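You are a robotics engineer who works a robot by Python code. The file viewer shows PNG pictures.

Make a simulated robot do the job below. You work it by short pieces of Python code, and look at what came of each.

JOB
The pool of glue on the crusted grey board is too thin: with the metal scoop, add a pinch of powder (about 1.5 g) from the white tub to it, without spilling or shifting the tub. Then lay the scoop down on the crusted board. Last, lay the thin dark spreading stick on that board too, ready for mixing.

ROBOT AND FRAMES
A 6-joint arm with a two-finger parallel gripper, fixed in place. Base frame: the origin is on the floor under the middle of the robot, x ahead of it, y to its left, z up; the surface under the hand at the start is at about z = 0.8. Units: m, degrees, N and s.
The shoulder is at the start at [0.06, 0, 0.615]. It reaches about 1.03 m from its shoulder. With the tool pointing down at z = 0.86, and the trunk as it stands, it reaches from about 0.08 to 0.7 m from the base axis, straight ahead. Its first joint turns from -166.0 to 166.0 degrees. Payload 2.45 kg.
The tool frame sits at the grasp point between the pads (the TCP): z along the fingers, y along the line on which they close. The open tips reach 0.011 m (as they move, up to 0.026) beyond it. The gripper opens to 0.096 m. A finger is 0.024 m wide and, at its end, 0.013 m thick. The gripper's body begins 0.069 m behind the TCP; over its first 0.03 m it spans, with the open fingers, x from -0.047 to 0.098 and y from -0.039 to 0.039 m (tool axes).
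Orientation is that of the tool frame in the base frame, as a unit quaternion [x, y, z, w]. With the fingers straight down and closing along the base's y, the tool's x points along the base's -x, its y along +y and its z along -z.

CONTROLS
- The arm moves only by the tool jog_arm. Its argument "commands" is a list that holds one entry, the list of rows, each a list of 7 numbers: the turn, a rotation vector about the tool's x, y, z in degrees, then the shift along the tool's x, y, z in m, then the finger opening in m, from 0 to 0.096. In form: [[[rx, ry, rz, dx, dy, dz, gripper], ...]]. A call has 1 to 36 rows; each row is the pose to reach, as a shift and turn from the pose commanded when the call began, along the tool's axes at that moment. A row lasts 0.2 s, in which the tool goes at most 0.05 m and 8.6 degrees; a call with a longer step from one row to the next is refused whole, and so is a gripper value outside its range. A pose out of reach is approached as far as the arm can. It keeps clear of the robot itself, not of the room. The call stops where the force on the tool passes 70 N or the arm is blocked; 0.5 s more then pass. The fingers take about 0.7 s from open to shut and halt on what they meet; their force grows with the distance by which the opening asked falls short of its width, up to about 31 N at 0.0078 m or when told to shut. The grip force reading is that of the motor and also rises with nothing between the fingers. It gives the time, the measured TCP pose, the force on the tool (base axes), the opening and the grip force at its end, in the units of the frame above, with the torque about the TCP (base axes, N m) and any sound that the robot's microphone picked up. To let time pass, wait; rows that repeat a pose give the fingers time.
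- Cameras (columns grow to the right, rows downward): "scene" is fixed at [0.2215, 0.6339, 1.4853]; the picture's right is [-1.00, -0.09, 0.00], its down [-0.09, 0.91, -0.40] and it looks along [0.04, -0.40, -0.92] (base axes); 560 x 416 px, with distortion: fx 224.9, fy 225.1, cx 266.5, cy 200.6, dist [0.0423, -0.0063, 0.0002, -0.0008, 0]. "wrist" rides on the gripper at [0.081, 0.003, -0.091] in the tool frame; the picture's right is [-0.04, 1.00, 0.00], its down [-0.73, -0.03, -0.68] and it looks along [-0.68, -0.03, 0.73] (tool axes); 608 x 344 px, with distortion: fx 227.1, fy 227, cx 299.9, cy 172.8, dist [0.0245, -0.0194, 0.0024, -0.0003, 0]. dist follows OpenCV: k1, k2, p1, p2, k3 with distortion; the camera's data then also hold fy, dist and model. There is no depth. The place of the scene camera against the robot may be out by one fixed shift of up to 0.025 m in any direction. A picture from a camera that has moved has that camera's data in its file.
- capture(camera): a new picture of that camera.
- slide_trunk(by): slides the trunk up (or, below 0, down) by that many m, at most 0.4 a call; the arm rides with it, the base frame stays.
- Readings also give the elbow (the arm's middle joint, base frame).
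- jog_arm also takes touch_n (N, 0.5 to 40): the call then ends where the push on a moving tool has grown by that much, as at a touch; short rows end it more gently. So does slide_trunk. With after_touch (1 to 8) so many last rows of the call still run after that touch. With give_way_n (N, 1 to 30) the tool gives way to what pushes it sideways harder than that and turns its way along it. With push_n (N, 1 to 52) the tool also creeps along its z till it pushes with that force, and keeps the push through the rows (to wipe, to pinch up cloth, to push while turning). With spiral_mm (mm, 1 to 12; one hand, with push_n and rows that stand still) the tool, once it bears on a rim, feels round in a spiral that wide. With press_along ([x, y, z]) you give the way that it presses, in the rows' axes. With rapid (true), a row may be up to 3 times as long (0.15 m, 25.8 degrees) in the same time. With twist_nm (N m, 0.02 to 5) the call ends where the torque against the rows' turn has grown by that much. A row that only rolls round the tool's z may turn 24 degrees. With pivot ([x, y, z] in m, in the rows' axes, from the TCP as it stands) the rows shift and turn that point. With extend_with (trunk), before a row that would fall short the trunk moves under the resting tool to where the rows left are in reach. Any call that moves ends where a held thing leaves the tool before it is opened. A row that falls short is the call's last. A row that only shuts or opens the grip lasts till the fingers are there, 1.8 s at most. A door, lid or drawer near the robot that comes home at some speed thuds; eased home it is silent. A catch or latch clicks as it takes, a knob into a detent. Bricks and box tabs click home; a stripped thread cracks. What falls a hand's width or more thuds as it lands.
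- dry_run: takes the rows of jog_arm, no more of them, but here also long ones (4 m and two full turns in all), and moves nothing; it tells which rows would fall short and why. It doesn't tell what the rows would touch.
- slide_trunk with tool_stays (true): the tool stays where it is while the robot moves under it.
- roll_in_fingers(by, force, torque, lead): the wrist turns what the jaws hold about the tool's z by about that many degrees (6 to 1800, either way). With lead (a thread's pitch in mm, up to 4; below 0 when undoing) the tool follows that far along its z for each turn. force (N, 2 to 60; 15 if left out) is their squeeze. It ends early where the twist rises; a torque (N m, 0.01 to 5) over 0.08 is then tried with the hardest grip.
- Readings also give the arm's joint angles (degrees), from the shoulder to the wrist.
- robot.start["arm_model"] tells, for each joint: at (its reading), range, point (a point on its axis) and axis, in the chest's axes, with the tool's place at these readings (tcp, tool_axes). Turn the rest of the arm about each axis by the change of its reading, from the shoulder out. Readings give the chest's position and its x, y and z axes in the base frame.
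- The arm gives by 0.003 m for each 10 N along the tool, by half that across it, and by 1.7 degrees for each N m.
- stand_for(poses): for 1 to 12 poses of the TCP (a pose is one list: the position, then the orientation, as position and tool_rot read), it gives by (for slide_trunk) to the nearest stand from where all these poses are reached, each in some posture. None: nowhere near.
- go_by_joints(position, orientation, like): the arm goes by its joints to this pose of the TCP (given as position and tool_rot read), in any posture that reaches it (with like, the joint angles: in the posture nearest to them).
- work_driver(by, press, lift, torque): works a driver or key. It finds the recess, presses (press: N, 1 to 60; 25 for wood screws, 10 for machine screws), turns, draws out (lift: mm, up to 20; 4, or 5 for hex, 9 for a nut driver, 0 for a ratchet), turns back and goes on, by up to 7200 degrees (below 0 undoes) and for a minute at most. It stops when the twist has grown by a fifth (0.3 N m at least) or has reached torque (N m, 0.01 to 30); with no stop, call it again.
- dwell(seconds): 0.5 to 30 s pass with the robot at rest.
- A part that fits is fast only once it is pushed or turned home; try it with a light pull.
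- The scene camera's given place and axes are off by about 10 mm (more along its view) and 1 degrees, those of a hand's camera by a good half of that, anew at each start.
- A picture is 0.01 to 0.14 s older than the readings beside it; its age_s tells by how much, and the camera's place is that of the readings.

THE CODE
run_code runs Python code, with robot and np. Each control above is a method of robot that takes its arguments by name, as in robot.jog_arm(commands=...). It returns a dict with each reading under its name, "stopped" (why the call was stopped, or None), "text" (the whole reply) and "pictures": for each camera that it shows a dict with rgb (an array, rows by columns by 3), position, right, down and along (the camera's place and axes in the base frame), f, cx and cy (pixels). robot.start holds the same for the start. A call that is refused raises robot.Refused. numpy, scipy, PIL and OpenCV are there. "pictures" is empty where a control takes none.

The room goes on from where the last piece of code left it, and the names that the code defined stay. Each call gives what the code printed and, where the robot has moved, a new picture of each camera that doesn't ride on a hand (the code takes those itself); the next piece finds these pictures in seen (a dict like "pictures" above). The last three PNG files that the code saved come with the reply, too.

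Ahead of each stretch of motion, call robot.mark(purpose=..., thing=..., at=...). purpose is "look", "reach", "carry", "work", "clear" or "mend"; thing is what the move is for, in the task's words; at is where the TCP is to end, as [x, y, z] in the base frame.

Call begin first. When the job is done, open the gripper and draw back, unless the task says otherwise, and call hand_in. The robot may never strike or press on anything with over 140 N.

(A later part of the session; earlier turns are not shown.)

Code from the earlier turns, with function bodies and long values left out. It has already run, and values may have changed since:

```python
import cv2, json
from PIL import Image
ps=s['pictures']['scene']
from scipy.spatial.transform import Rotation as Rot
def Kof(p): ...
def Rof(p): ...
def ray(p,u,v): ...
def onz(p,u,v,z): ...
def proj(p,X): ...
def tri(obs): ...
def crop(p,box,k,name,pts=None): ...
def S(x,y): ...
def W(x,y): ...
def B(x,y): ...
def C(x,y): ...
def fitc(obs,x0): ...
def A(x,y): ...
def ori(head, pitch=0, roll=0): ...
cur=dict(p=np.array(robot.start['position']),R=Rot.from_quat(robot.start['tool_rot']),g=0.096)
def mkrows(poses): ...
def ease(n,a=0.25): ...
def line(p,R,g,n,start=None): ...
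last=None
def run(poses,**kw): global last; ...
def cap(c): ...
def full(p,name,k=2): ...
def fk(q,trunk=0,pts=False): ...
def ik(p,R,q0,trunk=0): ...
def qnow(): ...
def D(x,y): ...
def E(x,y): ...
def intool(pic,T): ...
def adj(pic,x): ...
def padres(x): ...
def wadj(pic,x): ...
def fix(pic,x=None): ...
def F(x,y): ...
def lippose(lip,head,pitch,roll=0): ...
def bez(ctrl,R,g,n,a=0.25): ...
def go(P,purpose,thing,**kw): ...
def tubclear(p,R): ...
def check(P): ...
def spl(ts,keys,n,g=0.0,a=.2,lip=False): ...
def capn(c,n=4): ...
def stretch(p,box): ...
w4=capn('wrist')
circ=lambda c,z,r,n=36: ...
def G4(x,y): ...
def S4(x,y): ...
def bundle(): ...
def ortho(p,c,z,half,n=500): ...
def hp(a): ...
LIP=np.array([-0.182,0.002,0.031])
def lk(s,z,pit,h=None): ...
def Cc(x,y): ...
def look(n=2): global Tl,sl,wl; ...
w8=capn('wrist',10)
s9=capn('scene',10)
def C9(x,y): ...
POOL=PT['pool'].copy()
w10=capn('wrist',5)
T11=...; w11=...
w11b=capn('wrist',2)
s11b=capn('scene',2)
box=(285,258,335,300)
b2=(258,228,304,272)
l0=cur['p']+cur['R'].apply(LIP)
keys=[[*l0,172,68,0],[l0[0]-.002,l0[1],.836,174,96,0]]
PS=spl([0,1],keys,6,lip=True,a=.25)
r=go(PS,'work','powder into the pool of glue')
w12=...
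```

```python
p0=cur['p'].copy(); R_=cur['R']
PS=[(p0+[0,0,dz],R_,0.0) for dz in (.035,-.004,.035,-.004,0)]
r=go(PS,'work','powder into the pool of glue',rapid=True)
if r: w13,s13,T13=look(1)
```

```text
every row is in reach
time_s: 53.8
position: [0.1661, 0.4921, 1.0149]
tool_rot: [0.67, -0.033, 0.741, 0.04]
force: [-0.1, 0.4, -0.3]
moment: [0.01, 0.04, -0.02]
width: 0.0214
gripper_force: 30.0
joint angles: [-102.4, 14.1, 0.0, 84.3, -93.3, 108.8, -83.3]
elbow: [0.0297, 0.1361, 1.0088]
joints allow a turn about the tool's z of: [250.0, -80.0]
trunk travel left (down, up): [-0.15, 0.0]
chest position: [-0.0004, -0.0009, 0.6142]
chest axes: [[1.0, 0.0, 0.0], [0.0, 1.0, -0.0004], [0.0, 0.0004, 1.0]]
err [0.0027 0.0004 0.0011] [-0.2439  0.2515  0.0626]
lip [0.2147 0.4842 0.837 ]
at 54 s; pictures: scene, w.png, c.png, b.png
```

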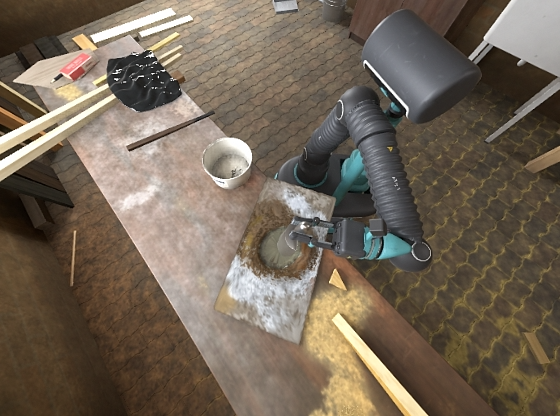

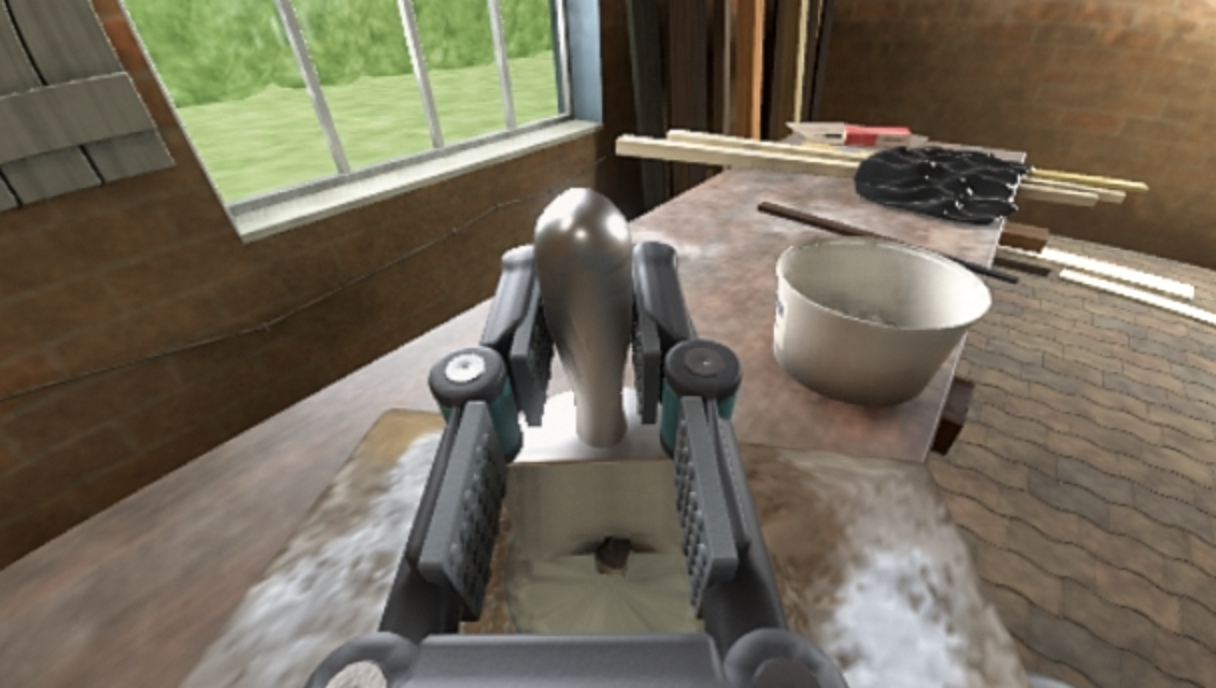

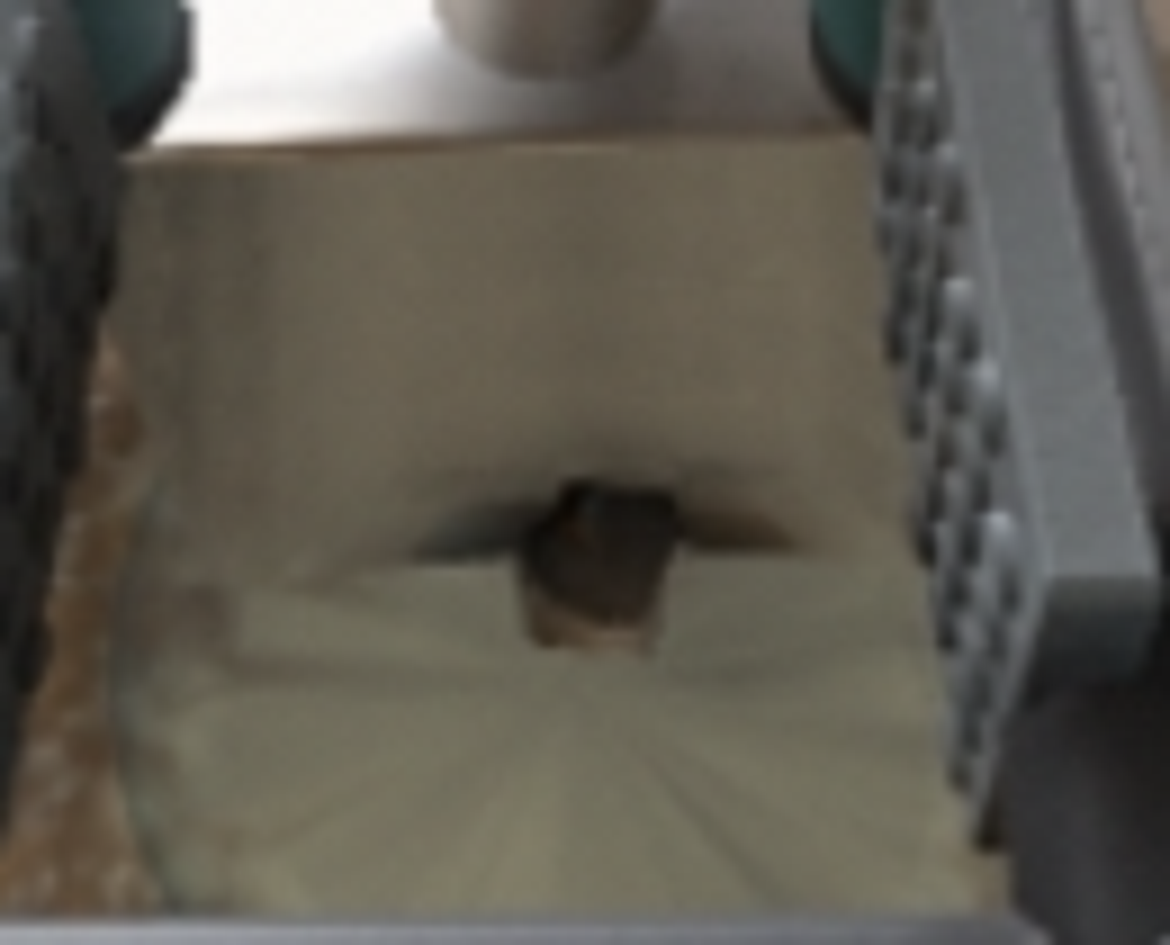

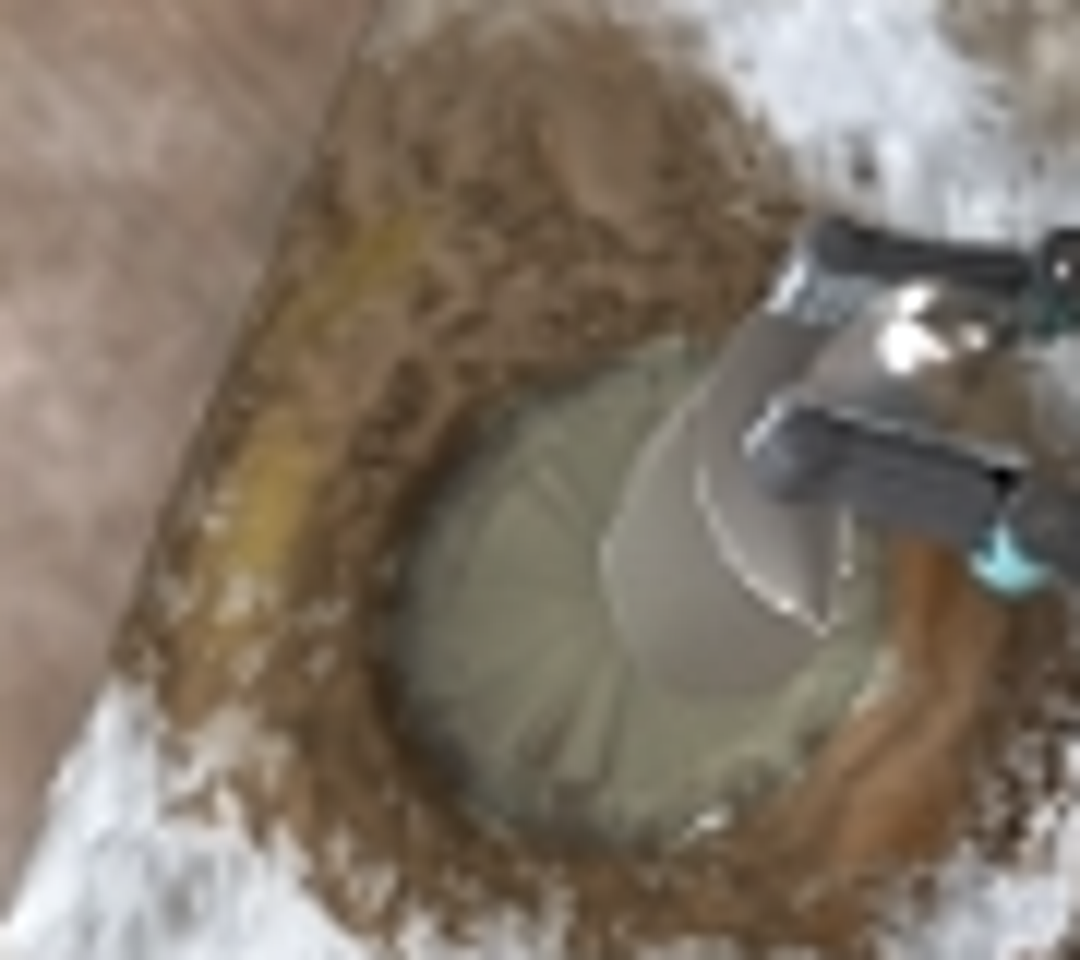

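```python
w13=capn('wrist',8); s13=capn('scene',6)
box=(245,255,355,320)
crop(stretch(w13,box),box,12,'a.png')
b2=(250,215,310,275)
im=np.hstack([cv2.resize(s['rgb'][b2[1]:b2[3],b2[0]:b2[2]],None,fx=12,fy=12,interpolation=cv2.INTER_CUBIC) for s in (s9,s13)])
Image.fromarray(im).save('b.png')
b3=(530,20,608,150)
crop(stretch(w10,b3),b3,8,'c.png')
for n,o in dict(b4=[(ps,S(497,914)),(w10,W(205,318)),(w11,W(346,355)),(w12,W(388,408))],b1=[(ps,S(708,390)),(w10,W(1025,345)),(w11,W(935,404)),(w12,W(925,458))],b2=[(ps,S(984,470)),(w10,W(864,591)),(w4,W(1139,438))],b3=[(ps,S(838,1057)),(w10,W(332,571))],
   pool=[(ps,S(763,668)),(w4,W(849,553)),(w12,Cc(575,660))]).items():
    print(n,tri([(fix(p),*q) for p,q in o]))
```

```text
b4 (array([0.3737, 0.6597, 0.8087]), [0.0038, 0.0028, 0.0026, 0.0019])
b1 (array([0.2691, 0.2553, 0.8068]), [0.0022, 0.0023, 0.0009, 0.0032])
b2 (array([0.0368, 0.3103, 0.7998]), [0.0022, 0.0024, 0.0011])
b3 (array([0.144 , 0.7247, 0.7974]), [0.001, 0.001])
pool (array([0.2079, 0.4861, 0.8077]), [0.0017, 0.003, 0.0041])
at 54 s; pictures: a.png, b.png, c.png
```

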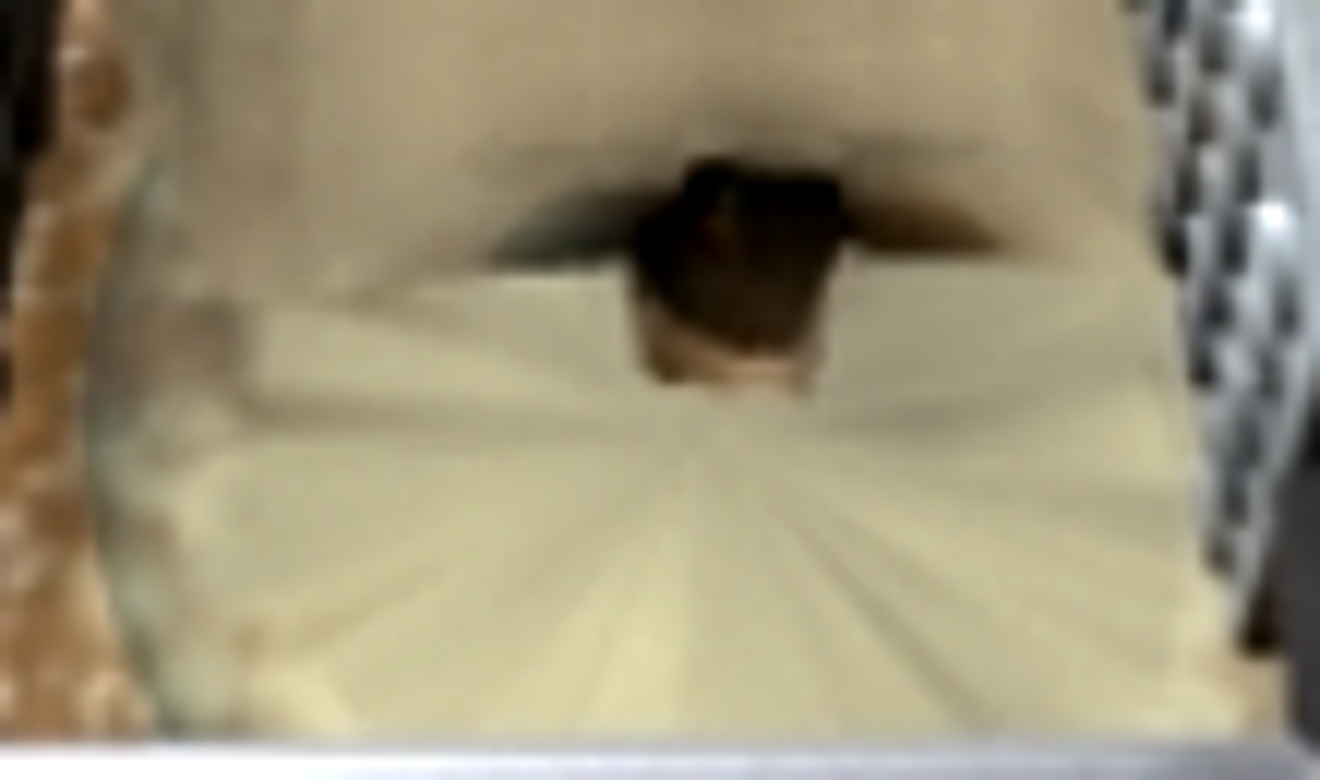

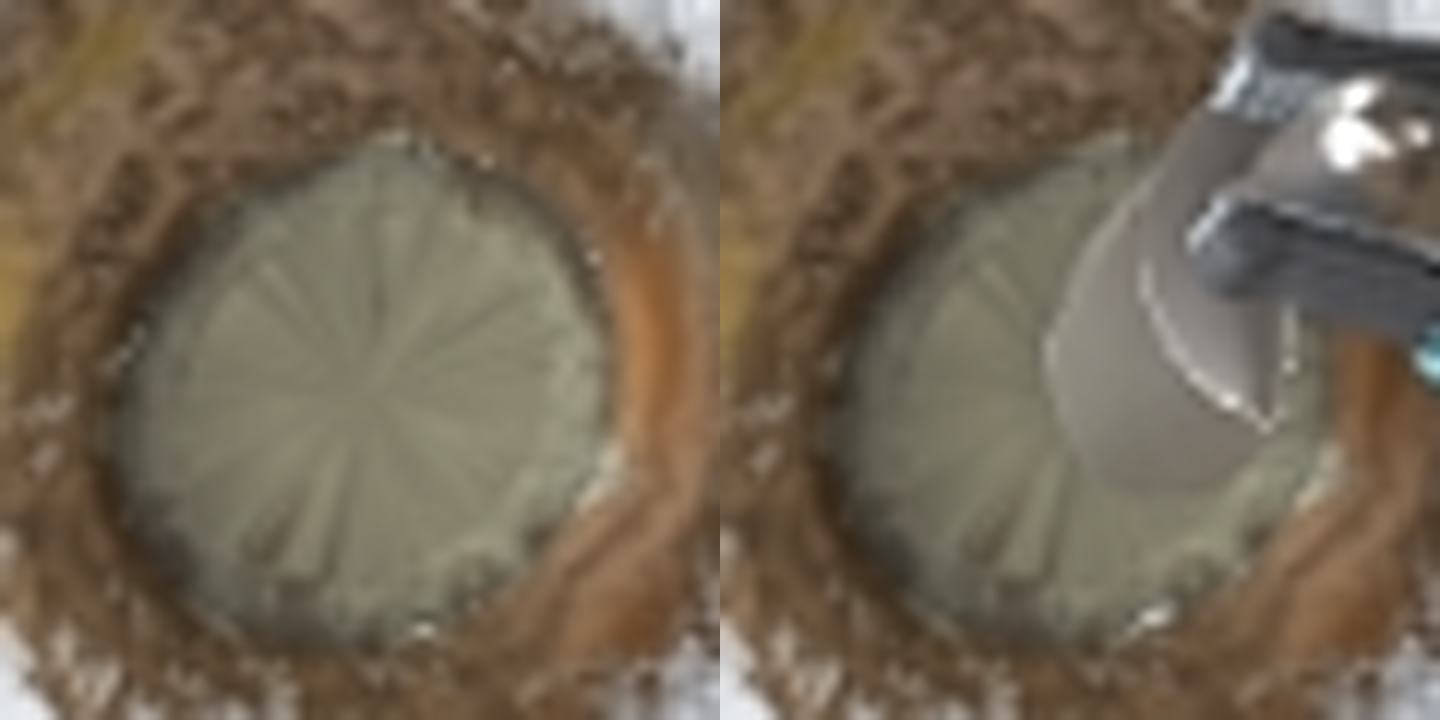

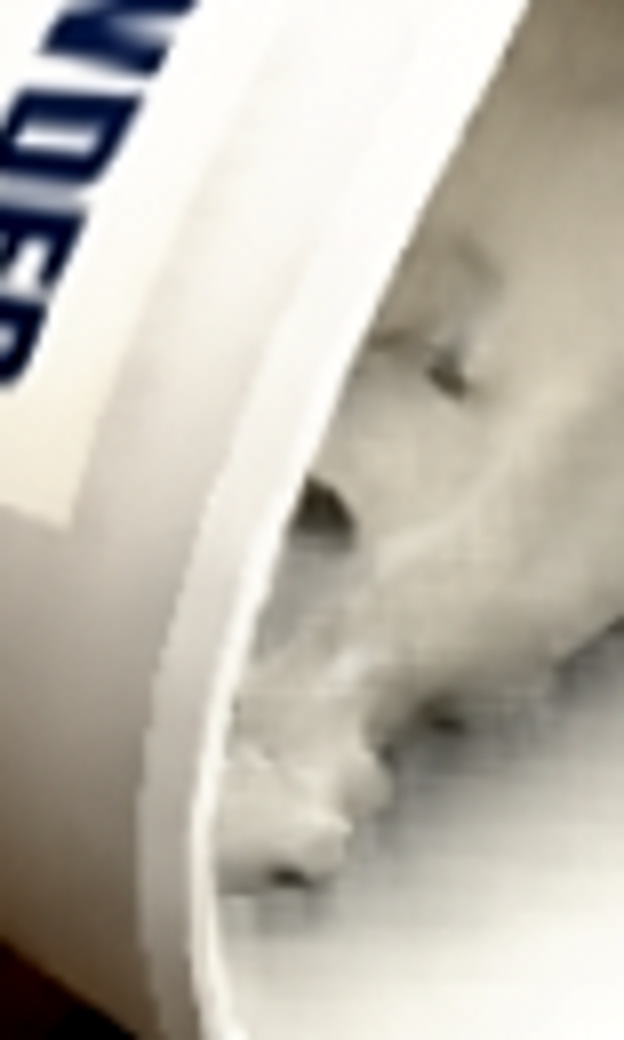

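```python
l0=cur['p']+cur['R'].apply(LIP)
keys=[[*l0,174,96,0],[.213,l0[1],.817,174,96,0],[.220,l0[1],.813,174,95,0],[.232,l0[1]-.001,.813,174,93,0]]
PS=spl([0,.48,.68,1],keys,10,lip=True,a=.2)
r=go(PS,'work','powder into the pool of glue',touch_n=2.5)
if r: w14,s14,T14=look(1)
```

```text
every row is in reach
time_s: 56.6
position: [0.1925, 0.4892, 0.9928]
tool_rot: [0.686, -0.033, 0.726, 0.038]
force: [0.4, -0.6, -0.4]
moment: [0.02, -0.02, -0.02]
width: 0.0214
gripper_force: 30.1
joint angles: [-99.7, 13.2, 0.0, 87.3, -90.4, 105.9, -80.2]
elbow: [0.0367, 0.1323, 1.0113]
joints allow a turn about the tool's z of: [250.0, -90.0]
trunk travel left (down, up): [-0.15, 0.0]
chest position: [-0.0004, -0.0009, 0.6142]
chest axes: [[1.0, 0.0, 0.0], [0.0, 1.0, -0.0003], [0.0, 0.0003, 1.0]]
err [ 0.0006 -0.0005 -0.0003] [-0.2669 -0.2314  0.2365]
lip [0.2333 0.4823 0.8129]
at 58 s; pictures: scene, w.png, c.png, b.png
```

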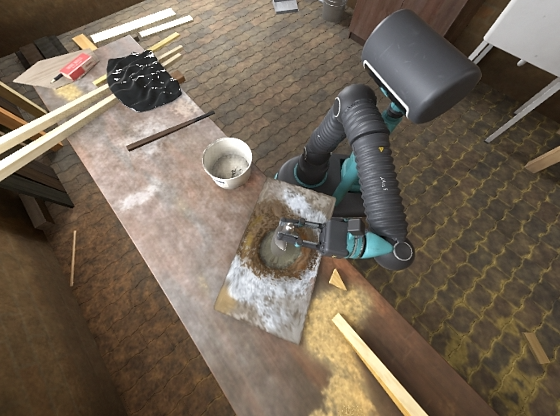

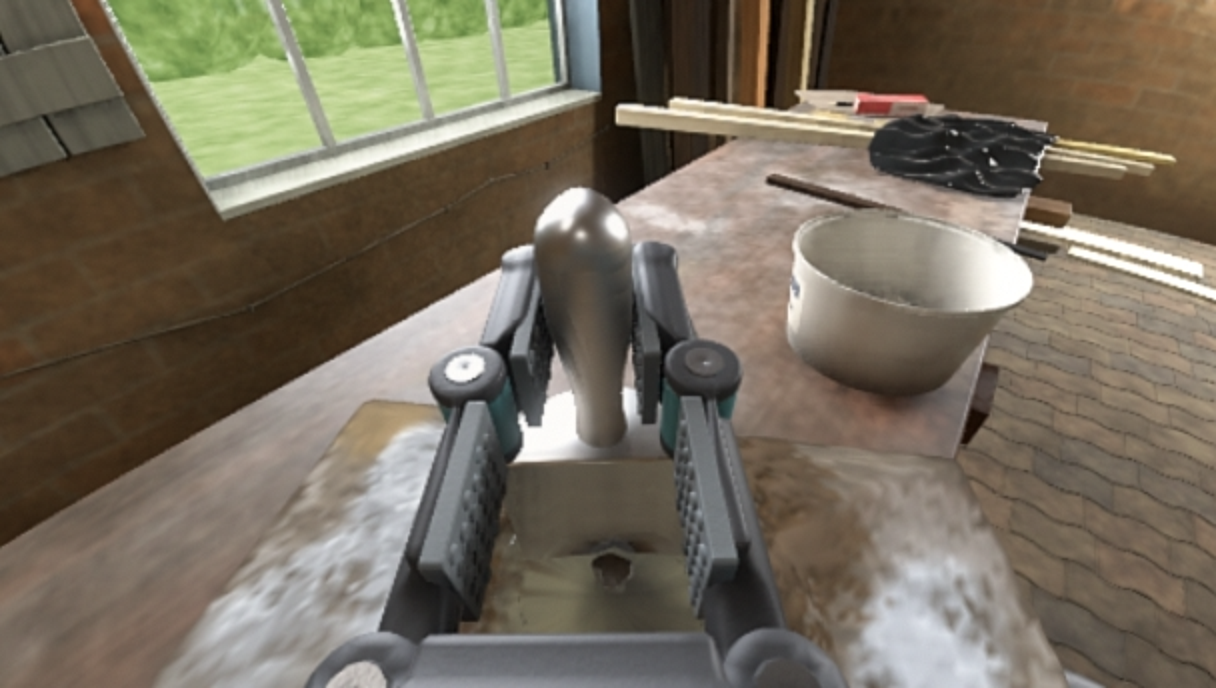

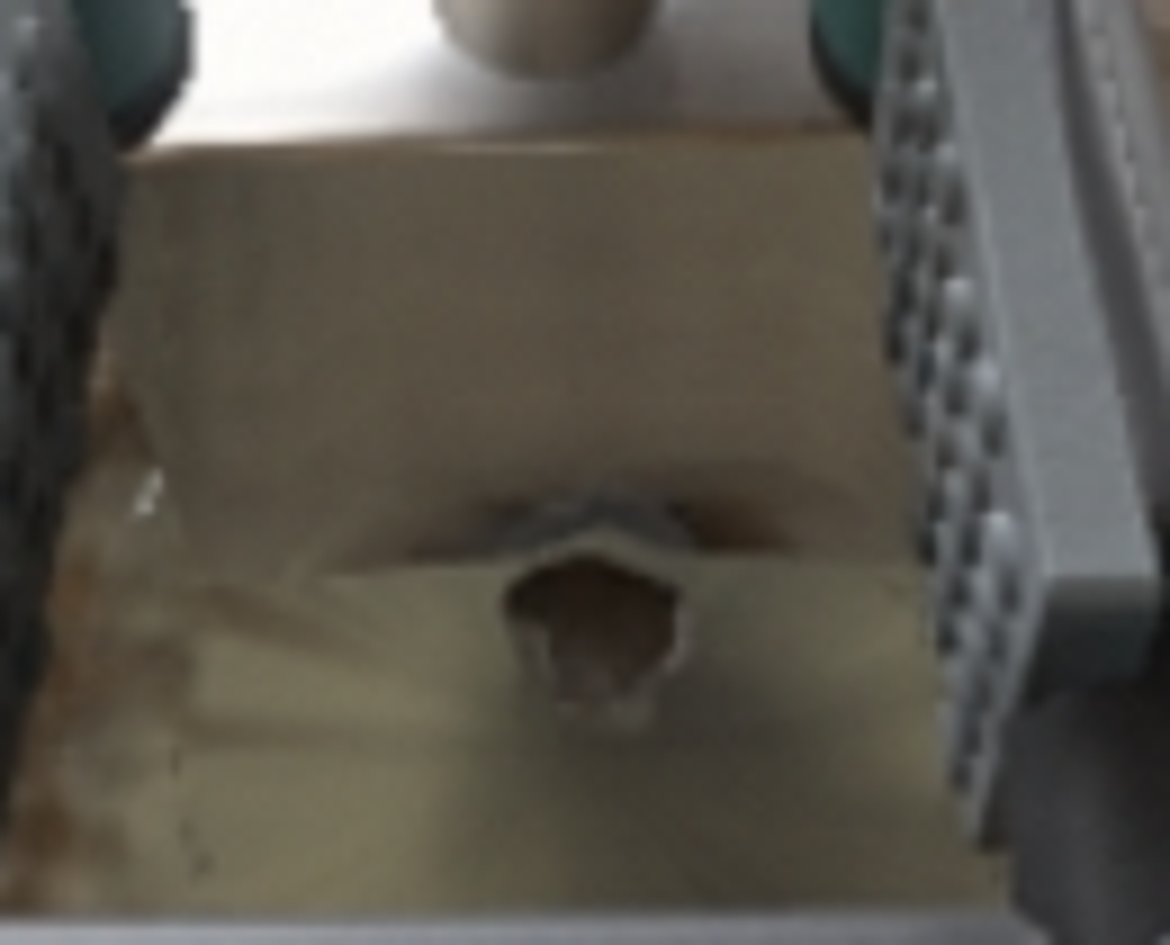

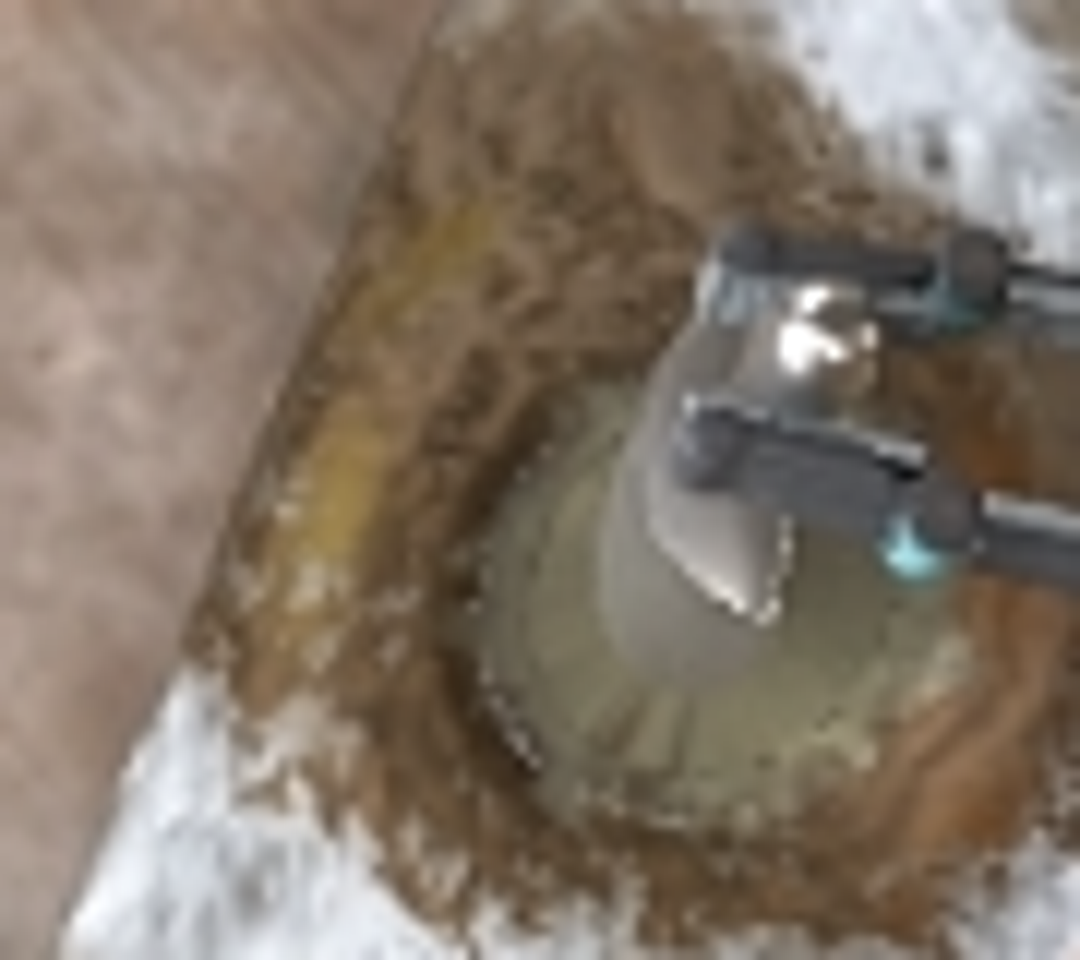

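```python
BC=np.array([.206,.487]); el=np.array([.25,.968]); es=np.array([-.968,.25])
gs=np.arange(-.16,.16,.001); gl=np.arange(-.25,.25,.001); Sg,Lg=np.meshgrid(gs,gl)
XY=BC+Sg[...,None]*es+Lg[...,None]*el
def fproj(p,X):
    c=(X-np.array(p['position']))@Rof(p); x=c[...,0]/c[...,2]; y=c[...,1]/c[...,2]; k1,k2,p1,p2,_=p['dist']; r2=np.minimum(x*x+y*y,3.2); f=1+k1*r2+k2*r2*r2
    return (p['f']*(x*f+2*p1*x*y+p2*(r2+2*x*x))+p['cx']).astype(np.float32),(p['fy']*(y*f+p1*(r2+2*y*y)+2*p2*x*y)+p['cy']).astype(np.float32)
def bo(p,z):
    U,V=fproj(fix(p),np.dstack([XY,np.full(Sg.shape,z)])); return cv2.remap(p['rgb'],U,V,cv2.INTER_LINEAR)
Image.fromarray(np.hstack([bo(p,.805) for p in (s9,w4,w10,w11,w13)])).save('a.png')
def ncc(a,b,s=8):
    G_=lambda x:cv2.GaussianBlur(x,(0,0),s)
    a=cv2.GaussianBlur(a.astype(np.float32).mean(2),(0,0),1.3);b=cv2.GaussianBlur(b.astype(np.float32).mean(2),(0,0),1.3); a=a-G_(a);b=b-G_(b)
    return G_(a*b)/np.sqrt(G_(a*a)*G_(b*b)+1e-3)
zs=np.arange(.78,.83,.001); outs=[]
for pa,pb in ((w10,w11),(w10,w13),(s9,w10),(s9,w4)):
    V=np.array([ncc(bo(pa,z),bo(pb,z)) for z in zs]); Z=zs[V.argmax(0)]; m=V.max(0)>.65
    c=cv2.applyColorMap(((Z-.78)/.05*255).astype(np.uint8),cv2.COLORMAP_JET)[...,::-1]*m[...,None]; outs.append(c)
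    print('s=',[-.14,-.1,-.05,0,.05,.1])
    for l in (-.19,-.16,-.13,-.1,-.07,0,.07,.1,.13,.16,.19):
        row=[]
        for s_ in (-.14,-.1,-.05,0,.05,.1):
            k=m&(abs(Sg-s_)<.012)&(abs(Lg-l)<.012); row.append('%4d'%round(np.median(Z[k])*1000) if k.sum()>80 else '   -')
        print('%5.2f'%l,*row)
Image.fromarray(np.hstack(outs)).save('b.png')
```

```text
s= [-0.14, -0.1, -0.05, 0, 0.05, 0.1]
-0.19  801  805  804  804    -    -
-0.16  802  806  806  805    -    -
-0.13  803  807  805  805    -    -
-0.10  802  807  806  805    -    -
-0.07    -  806    -    -    -    -
 0.00    -    -    -    -  803    -
 0.07    -  790    -    -    -    -
 0.10    -    -    -    -    -    -
 0.13  816    -  808    -    -    -
 0.16  804  808  807  805  806    -
 0.19  804  806  805  806  806    -
s= [-0.14, -0.1, -0.05, 0, 0.05, 0.1]
-0.19  803  807  806    -    -    -
-0.16  806  808  807  806    -    -
-0.13  806  808  806  805    -    -
-0.10  803  808  806    -    -    -
-0.07    -    -    -    -    -    -
 0.00    -    -    -    -    -    -
 0.07    -    -    -    -    -    -
 0.10    -    -    -    -    -    -
 0.13    -    -    -    -    -    -
 0.16    -  811  808    -  806    -
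 0.19    -    -  795    -    -    -
s= [-0.14, -0.1, -0.05, 0, 0.05, 0.1]
-0.19  797  802  801  801  800  800
-0.16  798  803  802  801  801  801
-0.13  798  803  801  801  801  801
-0.10  797  803  801    -  800    -
-0.07  798  802    -    -    -  800
 0.00    -    -    -    -    -    -
 0.07  802    -    -    -    -  801
 0.10  801  803    -    -  791    -
 0.13  799  803  803  801    -    -
 0.16  798  803  802  801  800  799
 0.19  797  801  801  800  800  798
s= [-0.14, -0.1, -0.05, 0, 0.05, 0.1]
-0.19  818    -  801  800  800  800
-0.16    -    -  801  801  800  800
-0.13    -  821  801  800  800  800
-0.10    -  821  805  804  801  799
-0.07    -    -  810  811  810  799
 0.00    -    -  802  803  806  799
 0.07    -    -  808  809    -  799
 0.10    -    -    -    -  798  798
 0.13  793  799    -    -  798  797
 0.16  793  798    -    -  796  796
 0.19  793  797    -    -    -    -
at 58 s; pictures: a.png, b.png
```

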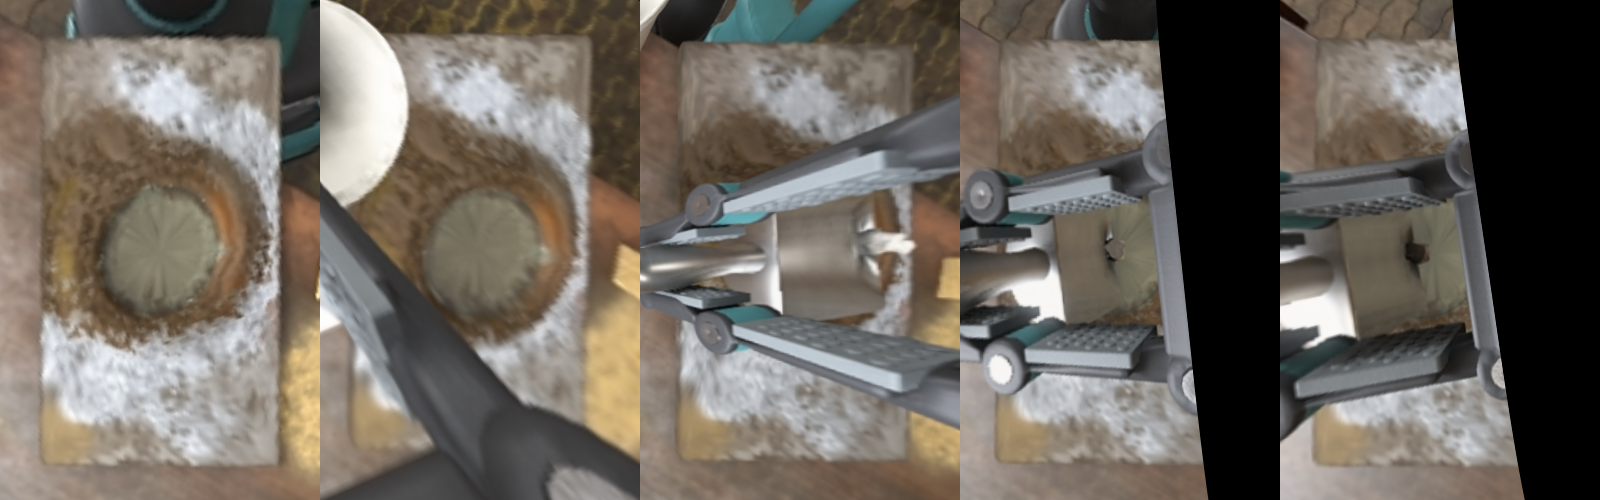

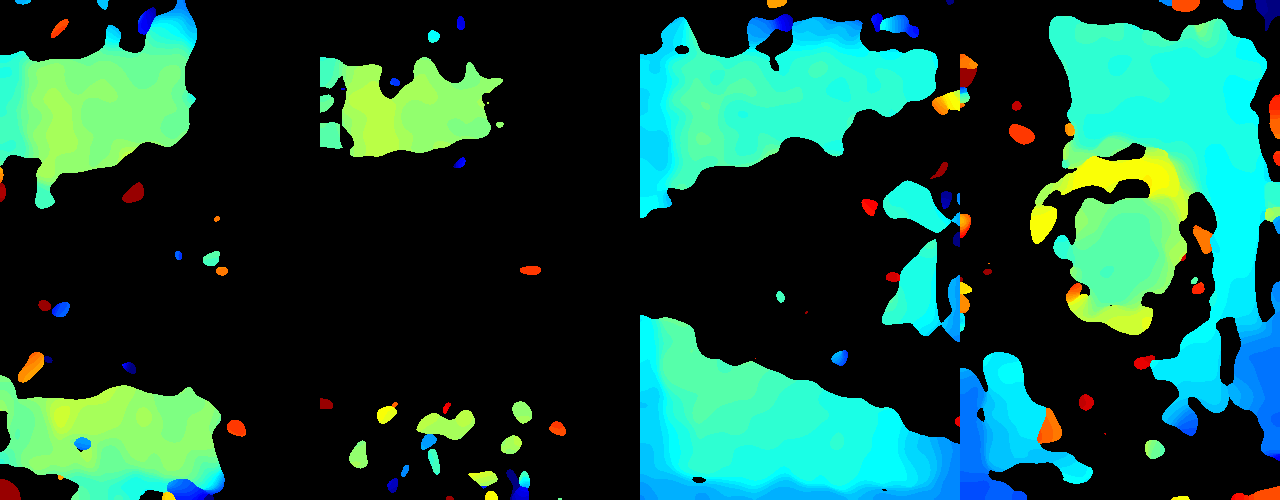

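```python
def bp(s,l): return BC+s*es+l*el
l0=cur['p']+cur['R'].apply(LIP)
keys=[[*l0,174,93,0],[.234,.478,.836,173,82,0],[*bp(.03,-.075),.852,169,42,0],[*bp(.103,-.156),.845,165.5,4,0]]
PS=spl([0,.15,.58,1],keys,18,lip=True,a=.25)
check(PS)
r=go(PS,'carry','metal scoop')
if r:
    w15=capn('wrist',1); s15=capn('scene',1); T15=(np.array(last['position']),Rot.from_quat(last['tool_rot']))
    full(w15,'w.png'); crop(s15,(245,210,320,285),13,'b.png')
    u_,v_=proj(fix(w15),POOL)[0].astype(int); crop(w15,(u_-70,v_-50,u_+70,v_+45),9,'c.png')
```

```text
0 [0.195 0.489 0.996] lip [0.232 0.483 0.815] [-99  13  86 -90 106 -81]  [0.2   0.816] step 0.004 0.8
1 [0.202 0.488 1.002] lip [0.233 0.483 0.82 ] [-99  13  84 -88 105 -83]  [0.198 0.821] step 0.009 1.9
2 [0.212 0.486 1.011] lip [0.234 0.481 0.828] [-97  13  82 -86 104 -85]  [0.194 0.829] step 0.014 3.2
3 [0.227 0.481 1.02 ] lip [0.234 0.478 0.836] [-96  12  78 -82 102 -88]  [0.188 0.836] step 0.018 4.6
4 [0.243 0.474 1.024] lip [0.231 0.473 0.84 ] [-93  12  75 -77 101 -91]  [0.182 0.84 ] step 0.018 6.0
5 [0.255 0.463 1.026] lip [0.222 0.465 0.844] [-91  11  72 -71 101 -93]  [0.175 0.844] step 0.016 6.5
6 [0.262 0.449 1.024] lip [0.208 0.455 0.847] [-89  10  70 -65 102 -95]  [0.168 0.846] step 0.016 6.8
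7 [0.266 0.434 1.018] lip [0.192 0.445 0.85 ] [-87   8  69 -58 102 -97]  [0.159 0.848] step 0.017 7.0
8 [0.269 0.418 1.01 ] lip [0.175 0.433 0.851] [-84   7  69 -51 103 -98]  [0.148 0.85 ] step 0.018 7.0
9 [0.271 0.403 0.998] lip [0.16  0.423 0.852] [-82   5  70 -44 102 -98]  [0.132 0.85 ] step 0.019 6.8
10 [0.272 0.389 0.984] lip [0.145 0.413 0.852] [-79   3  72 -37 102 -99]  [0.114 0.849] step 0.02 6.6
11 [0.271 0.375 0.968] lip [0.131 0.403 0.852] [-75   1  75 -30 101 -99]  [0.095 0.849] step 0.021 6.6
12 [0.267 0.36  0.95 ] lip [0.115 0.393 0.851] [ -72   -1   78  -23  100 -100]  [0.078 0.848] step 0.023 6.5
13 [0.261 0.346 0.931] lip [0.1   0.382 0.85 ] [ -69   -3   82  -17   98 -101]  [0.067 0.846] step 0.025 6.4
14 [0.254 0.334 0.914] lip [0.086 0.374 0.848] [ -66   -5   86  -11   97 -101]  [0.066 0.844] step 0.022 5.3
15 [0.248 0.326 0.901] lip [0.076 0.367 0.847] [ -64   -6   89   -7   96 -102]  [0.07  0.843] step 0.017 3.9
16 [0.243 0.321 0.892] lip [0.07  0.363 0.845] [ -63   -7   91   -5   95 -103]  [0.075 0.842] step 0.011 2.4
17 [0.241 0.319 0.889] lip [0.067 0.362 0.845] [ -63   -7   92   -4   95 -103]  [0.077 0.841] step 0.005 1.0
every row is in reach
time_s: 62.0
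position: [0.2426, 0.3172, 0.8904]
tool_rot: [0.992, -0.122, 0.036, 0.004]
force: [0.0, -1.0, -0.8]
moment: [-0.06, -0.13, 0.0]
width: 0.0214
gripper_force: 30.6
joint angles: [-62.5, -7.8, 0.0, 91.9, -4.0, 94.7, -103.8]
elbow: [0.0525, -0.0138, 1.0314]
joints allow a turn about the tool's z of: [270.0, -60.0]
trunk travel left (down, up): [-0.15, 0.0]
chest position: [-0.0004, -0.001, 0.6142]
chest axes: [[1.0, 0.0, 0.0], [0.0, 1.0, -0.0001], [0.0, 0.0001, 1.0]]
err [ 0.0011 -0.0016  0.0018] [ 0.0099 -0.1581  0.4792]
at 64 s; pictures: scene, w.png, b.png, c.png
```

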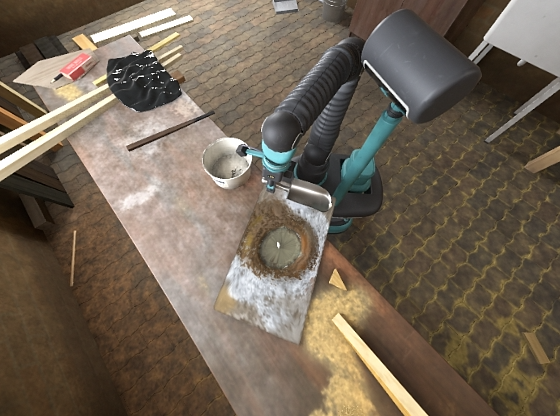

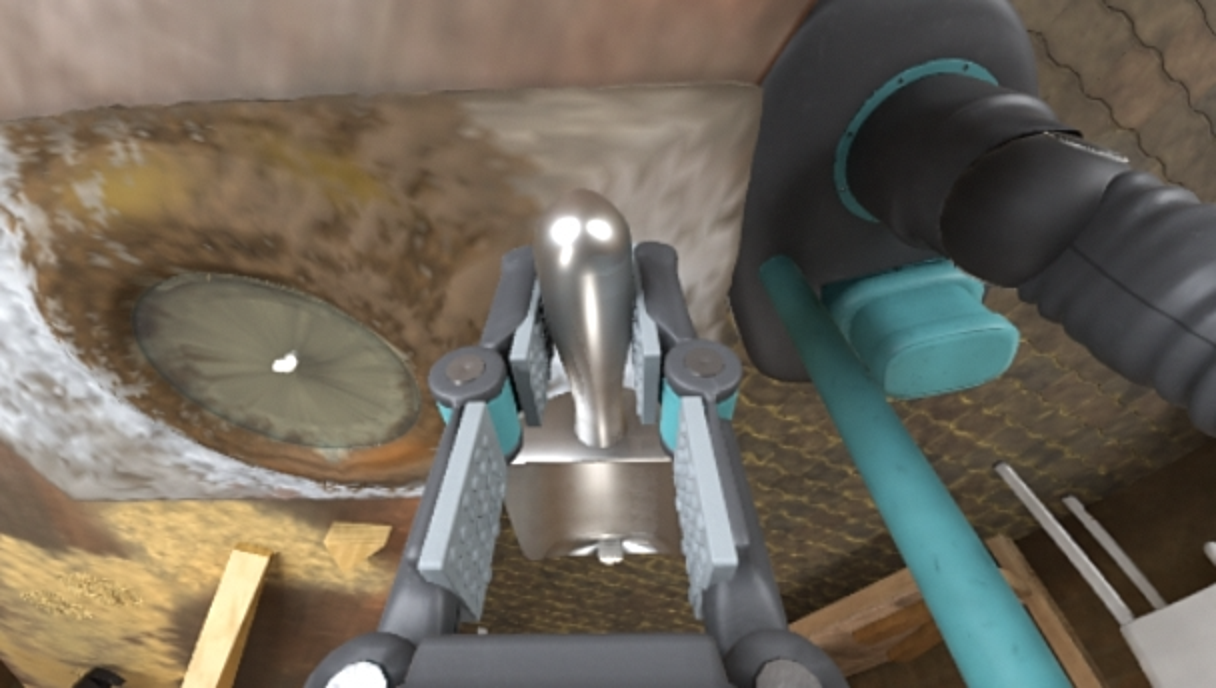

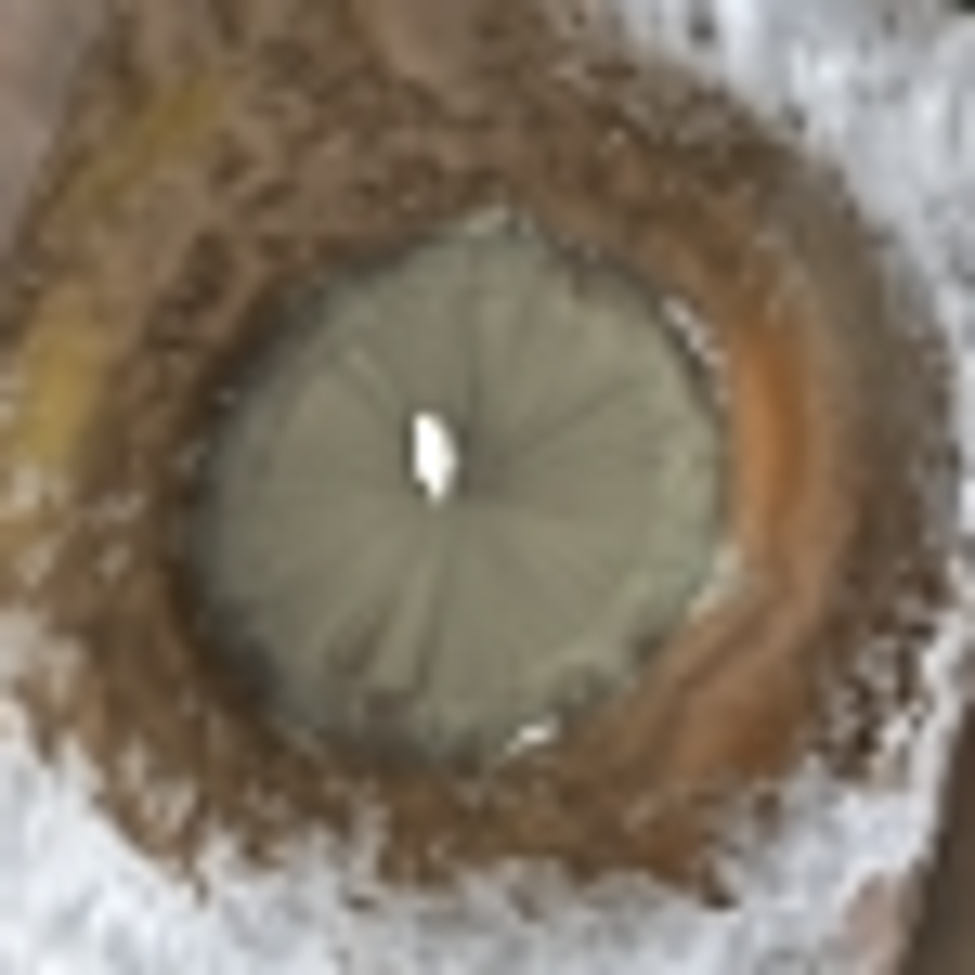

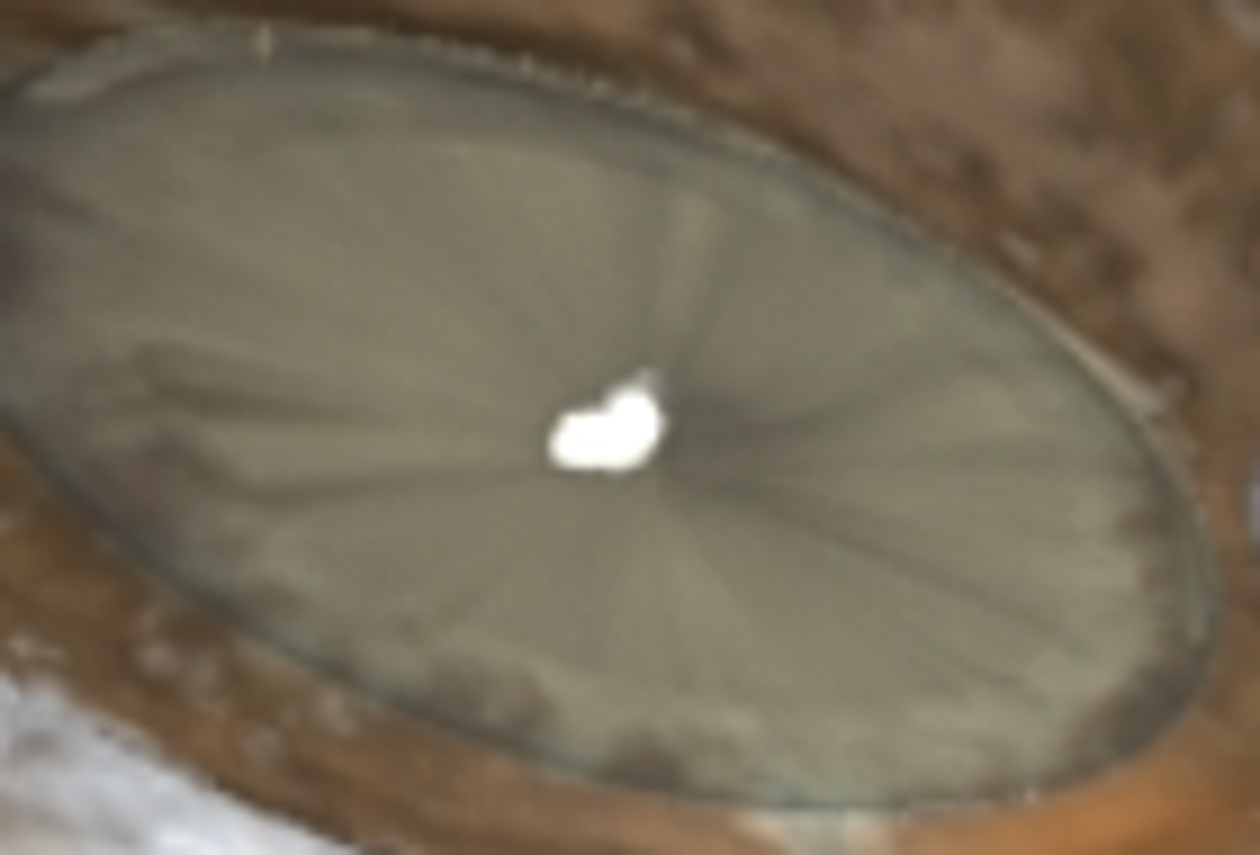

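```python
w15b=capn('wrist',1); s15b=capn('scene',1)
box=(290,260,330,296)
im=np.hstack([cv2.resize(s['rgb'][box[1]:box[3],box[0]:box[2]],None,fx=12,fy=12,interpolation=cv2.INTER_CUBIC) for s in (w8,w10,w15b)])
Image.fromarray(im).save('a.png')
crop(s15b,(255,170,345,275),10,'b.png')
crop(w15b,(u_-25,v_-20,u_+25,v_+20),20,'c.png')
```

```text
at 68 s; pictures: a.png, b.png, c.png
```

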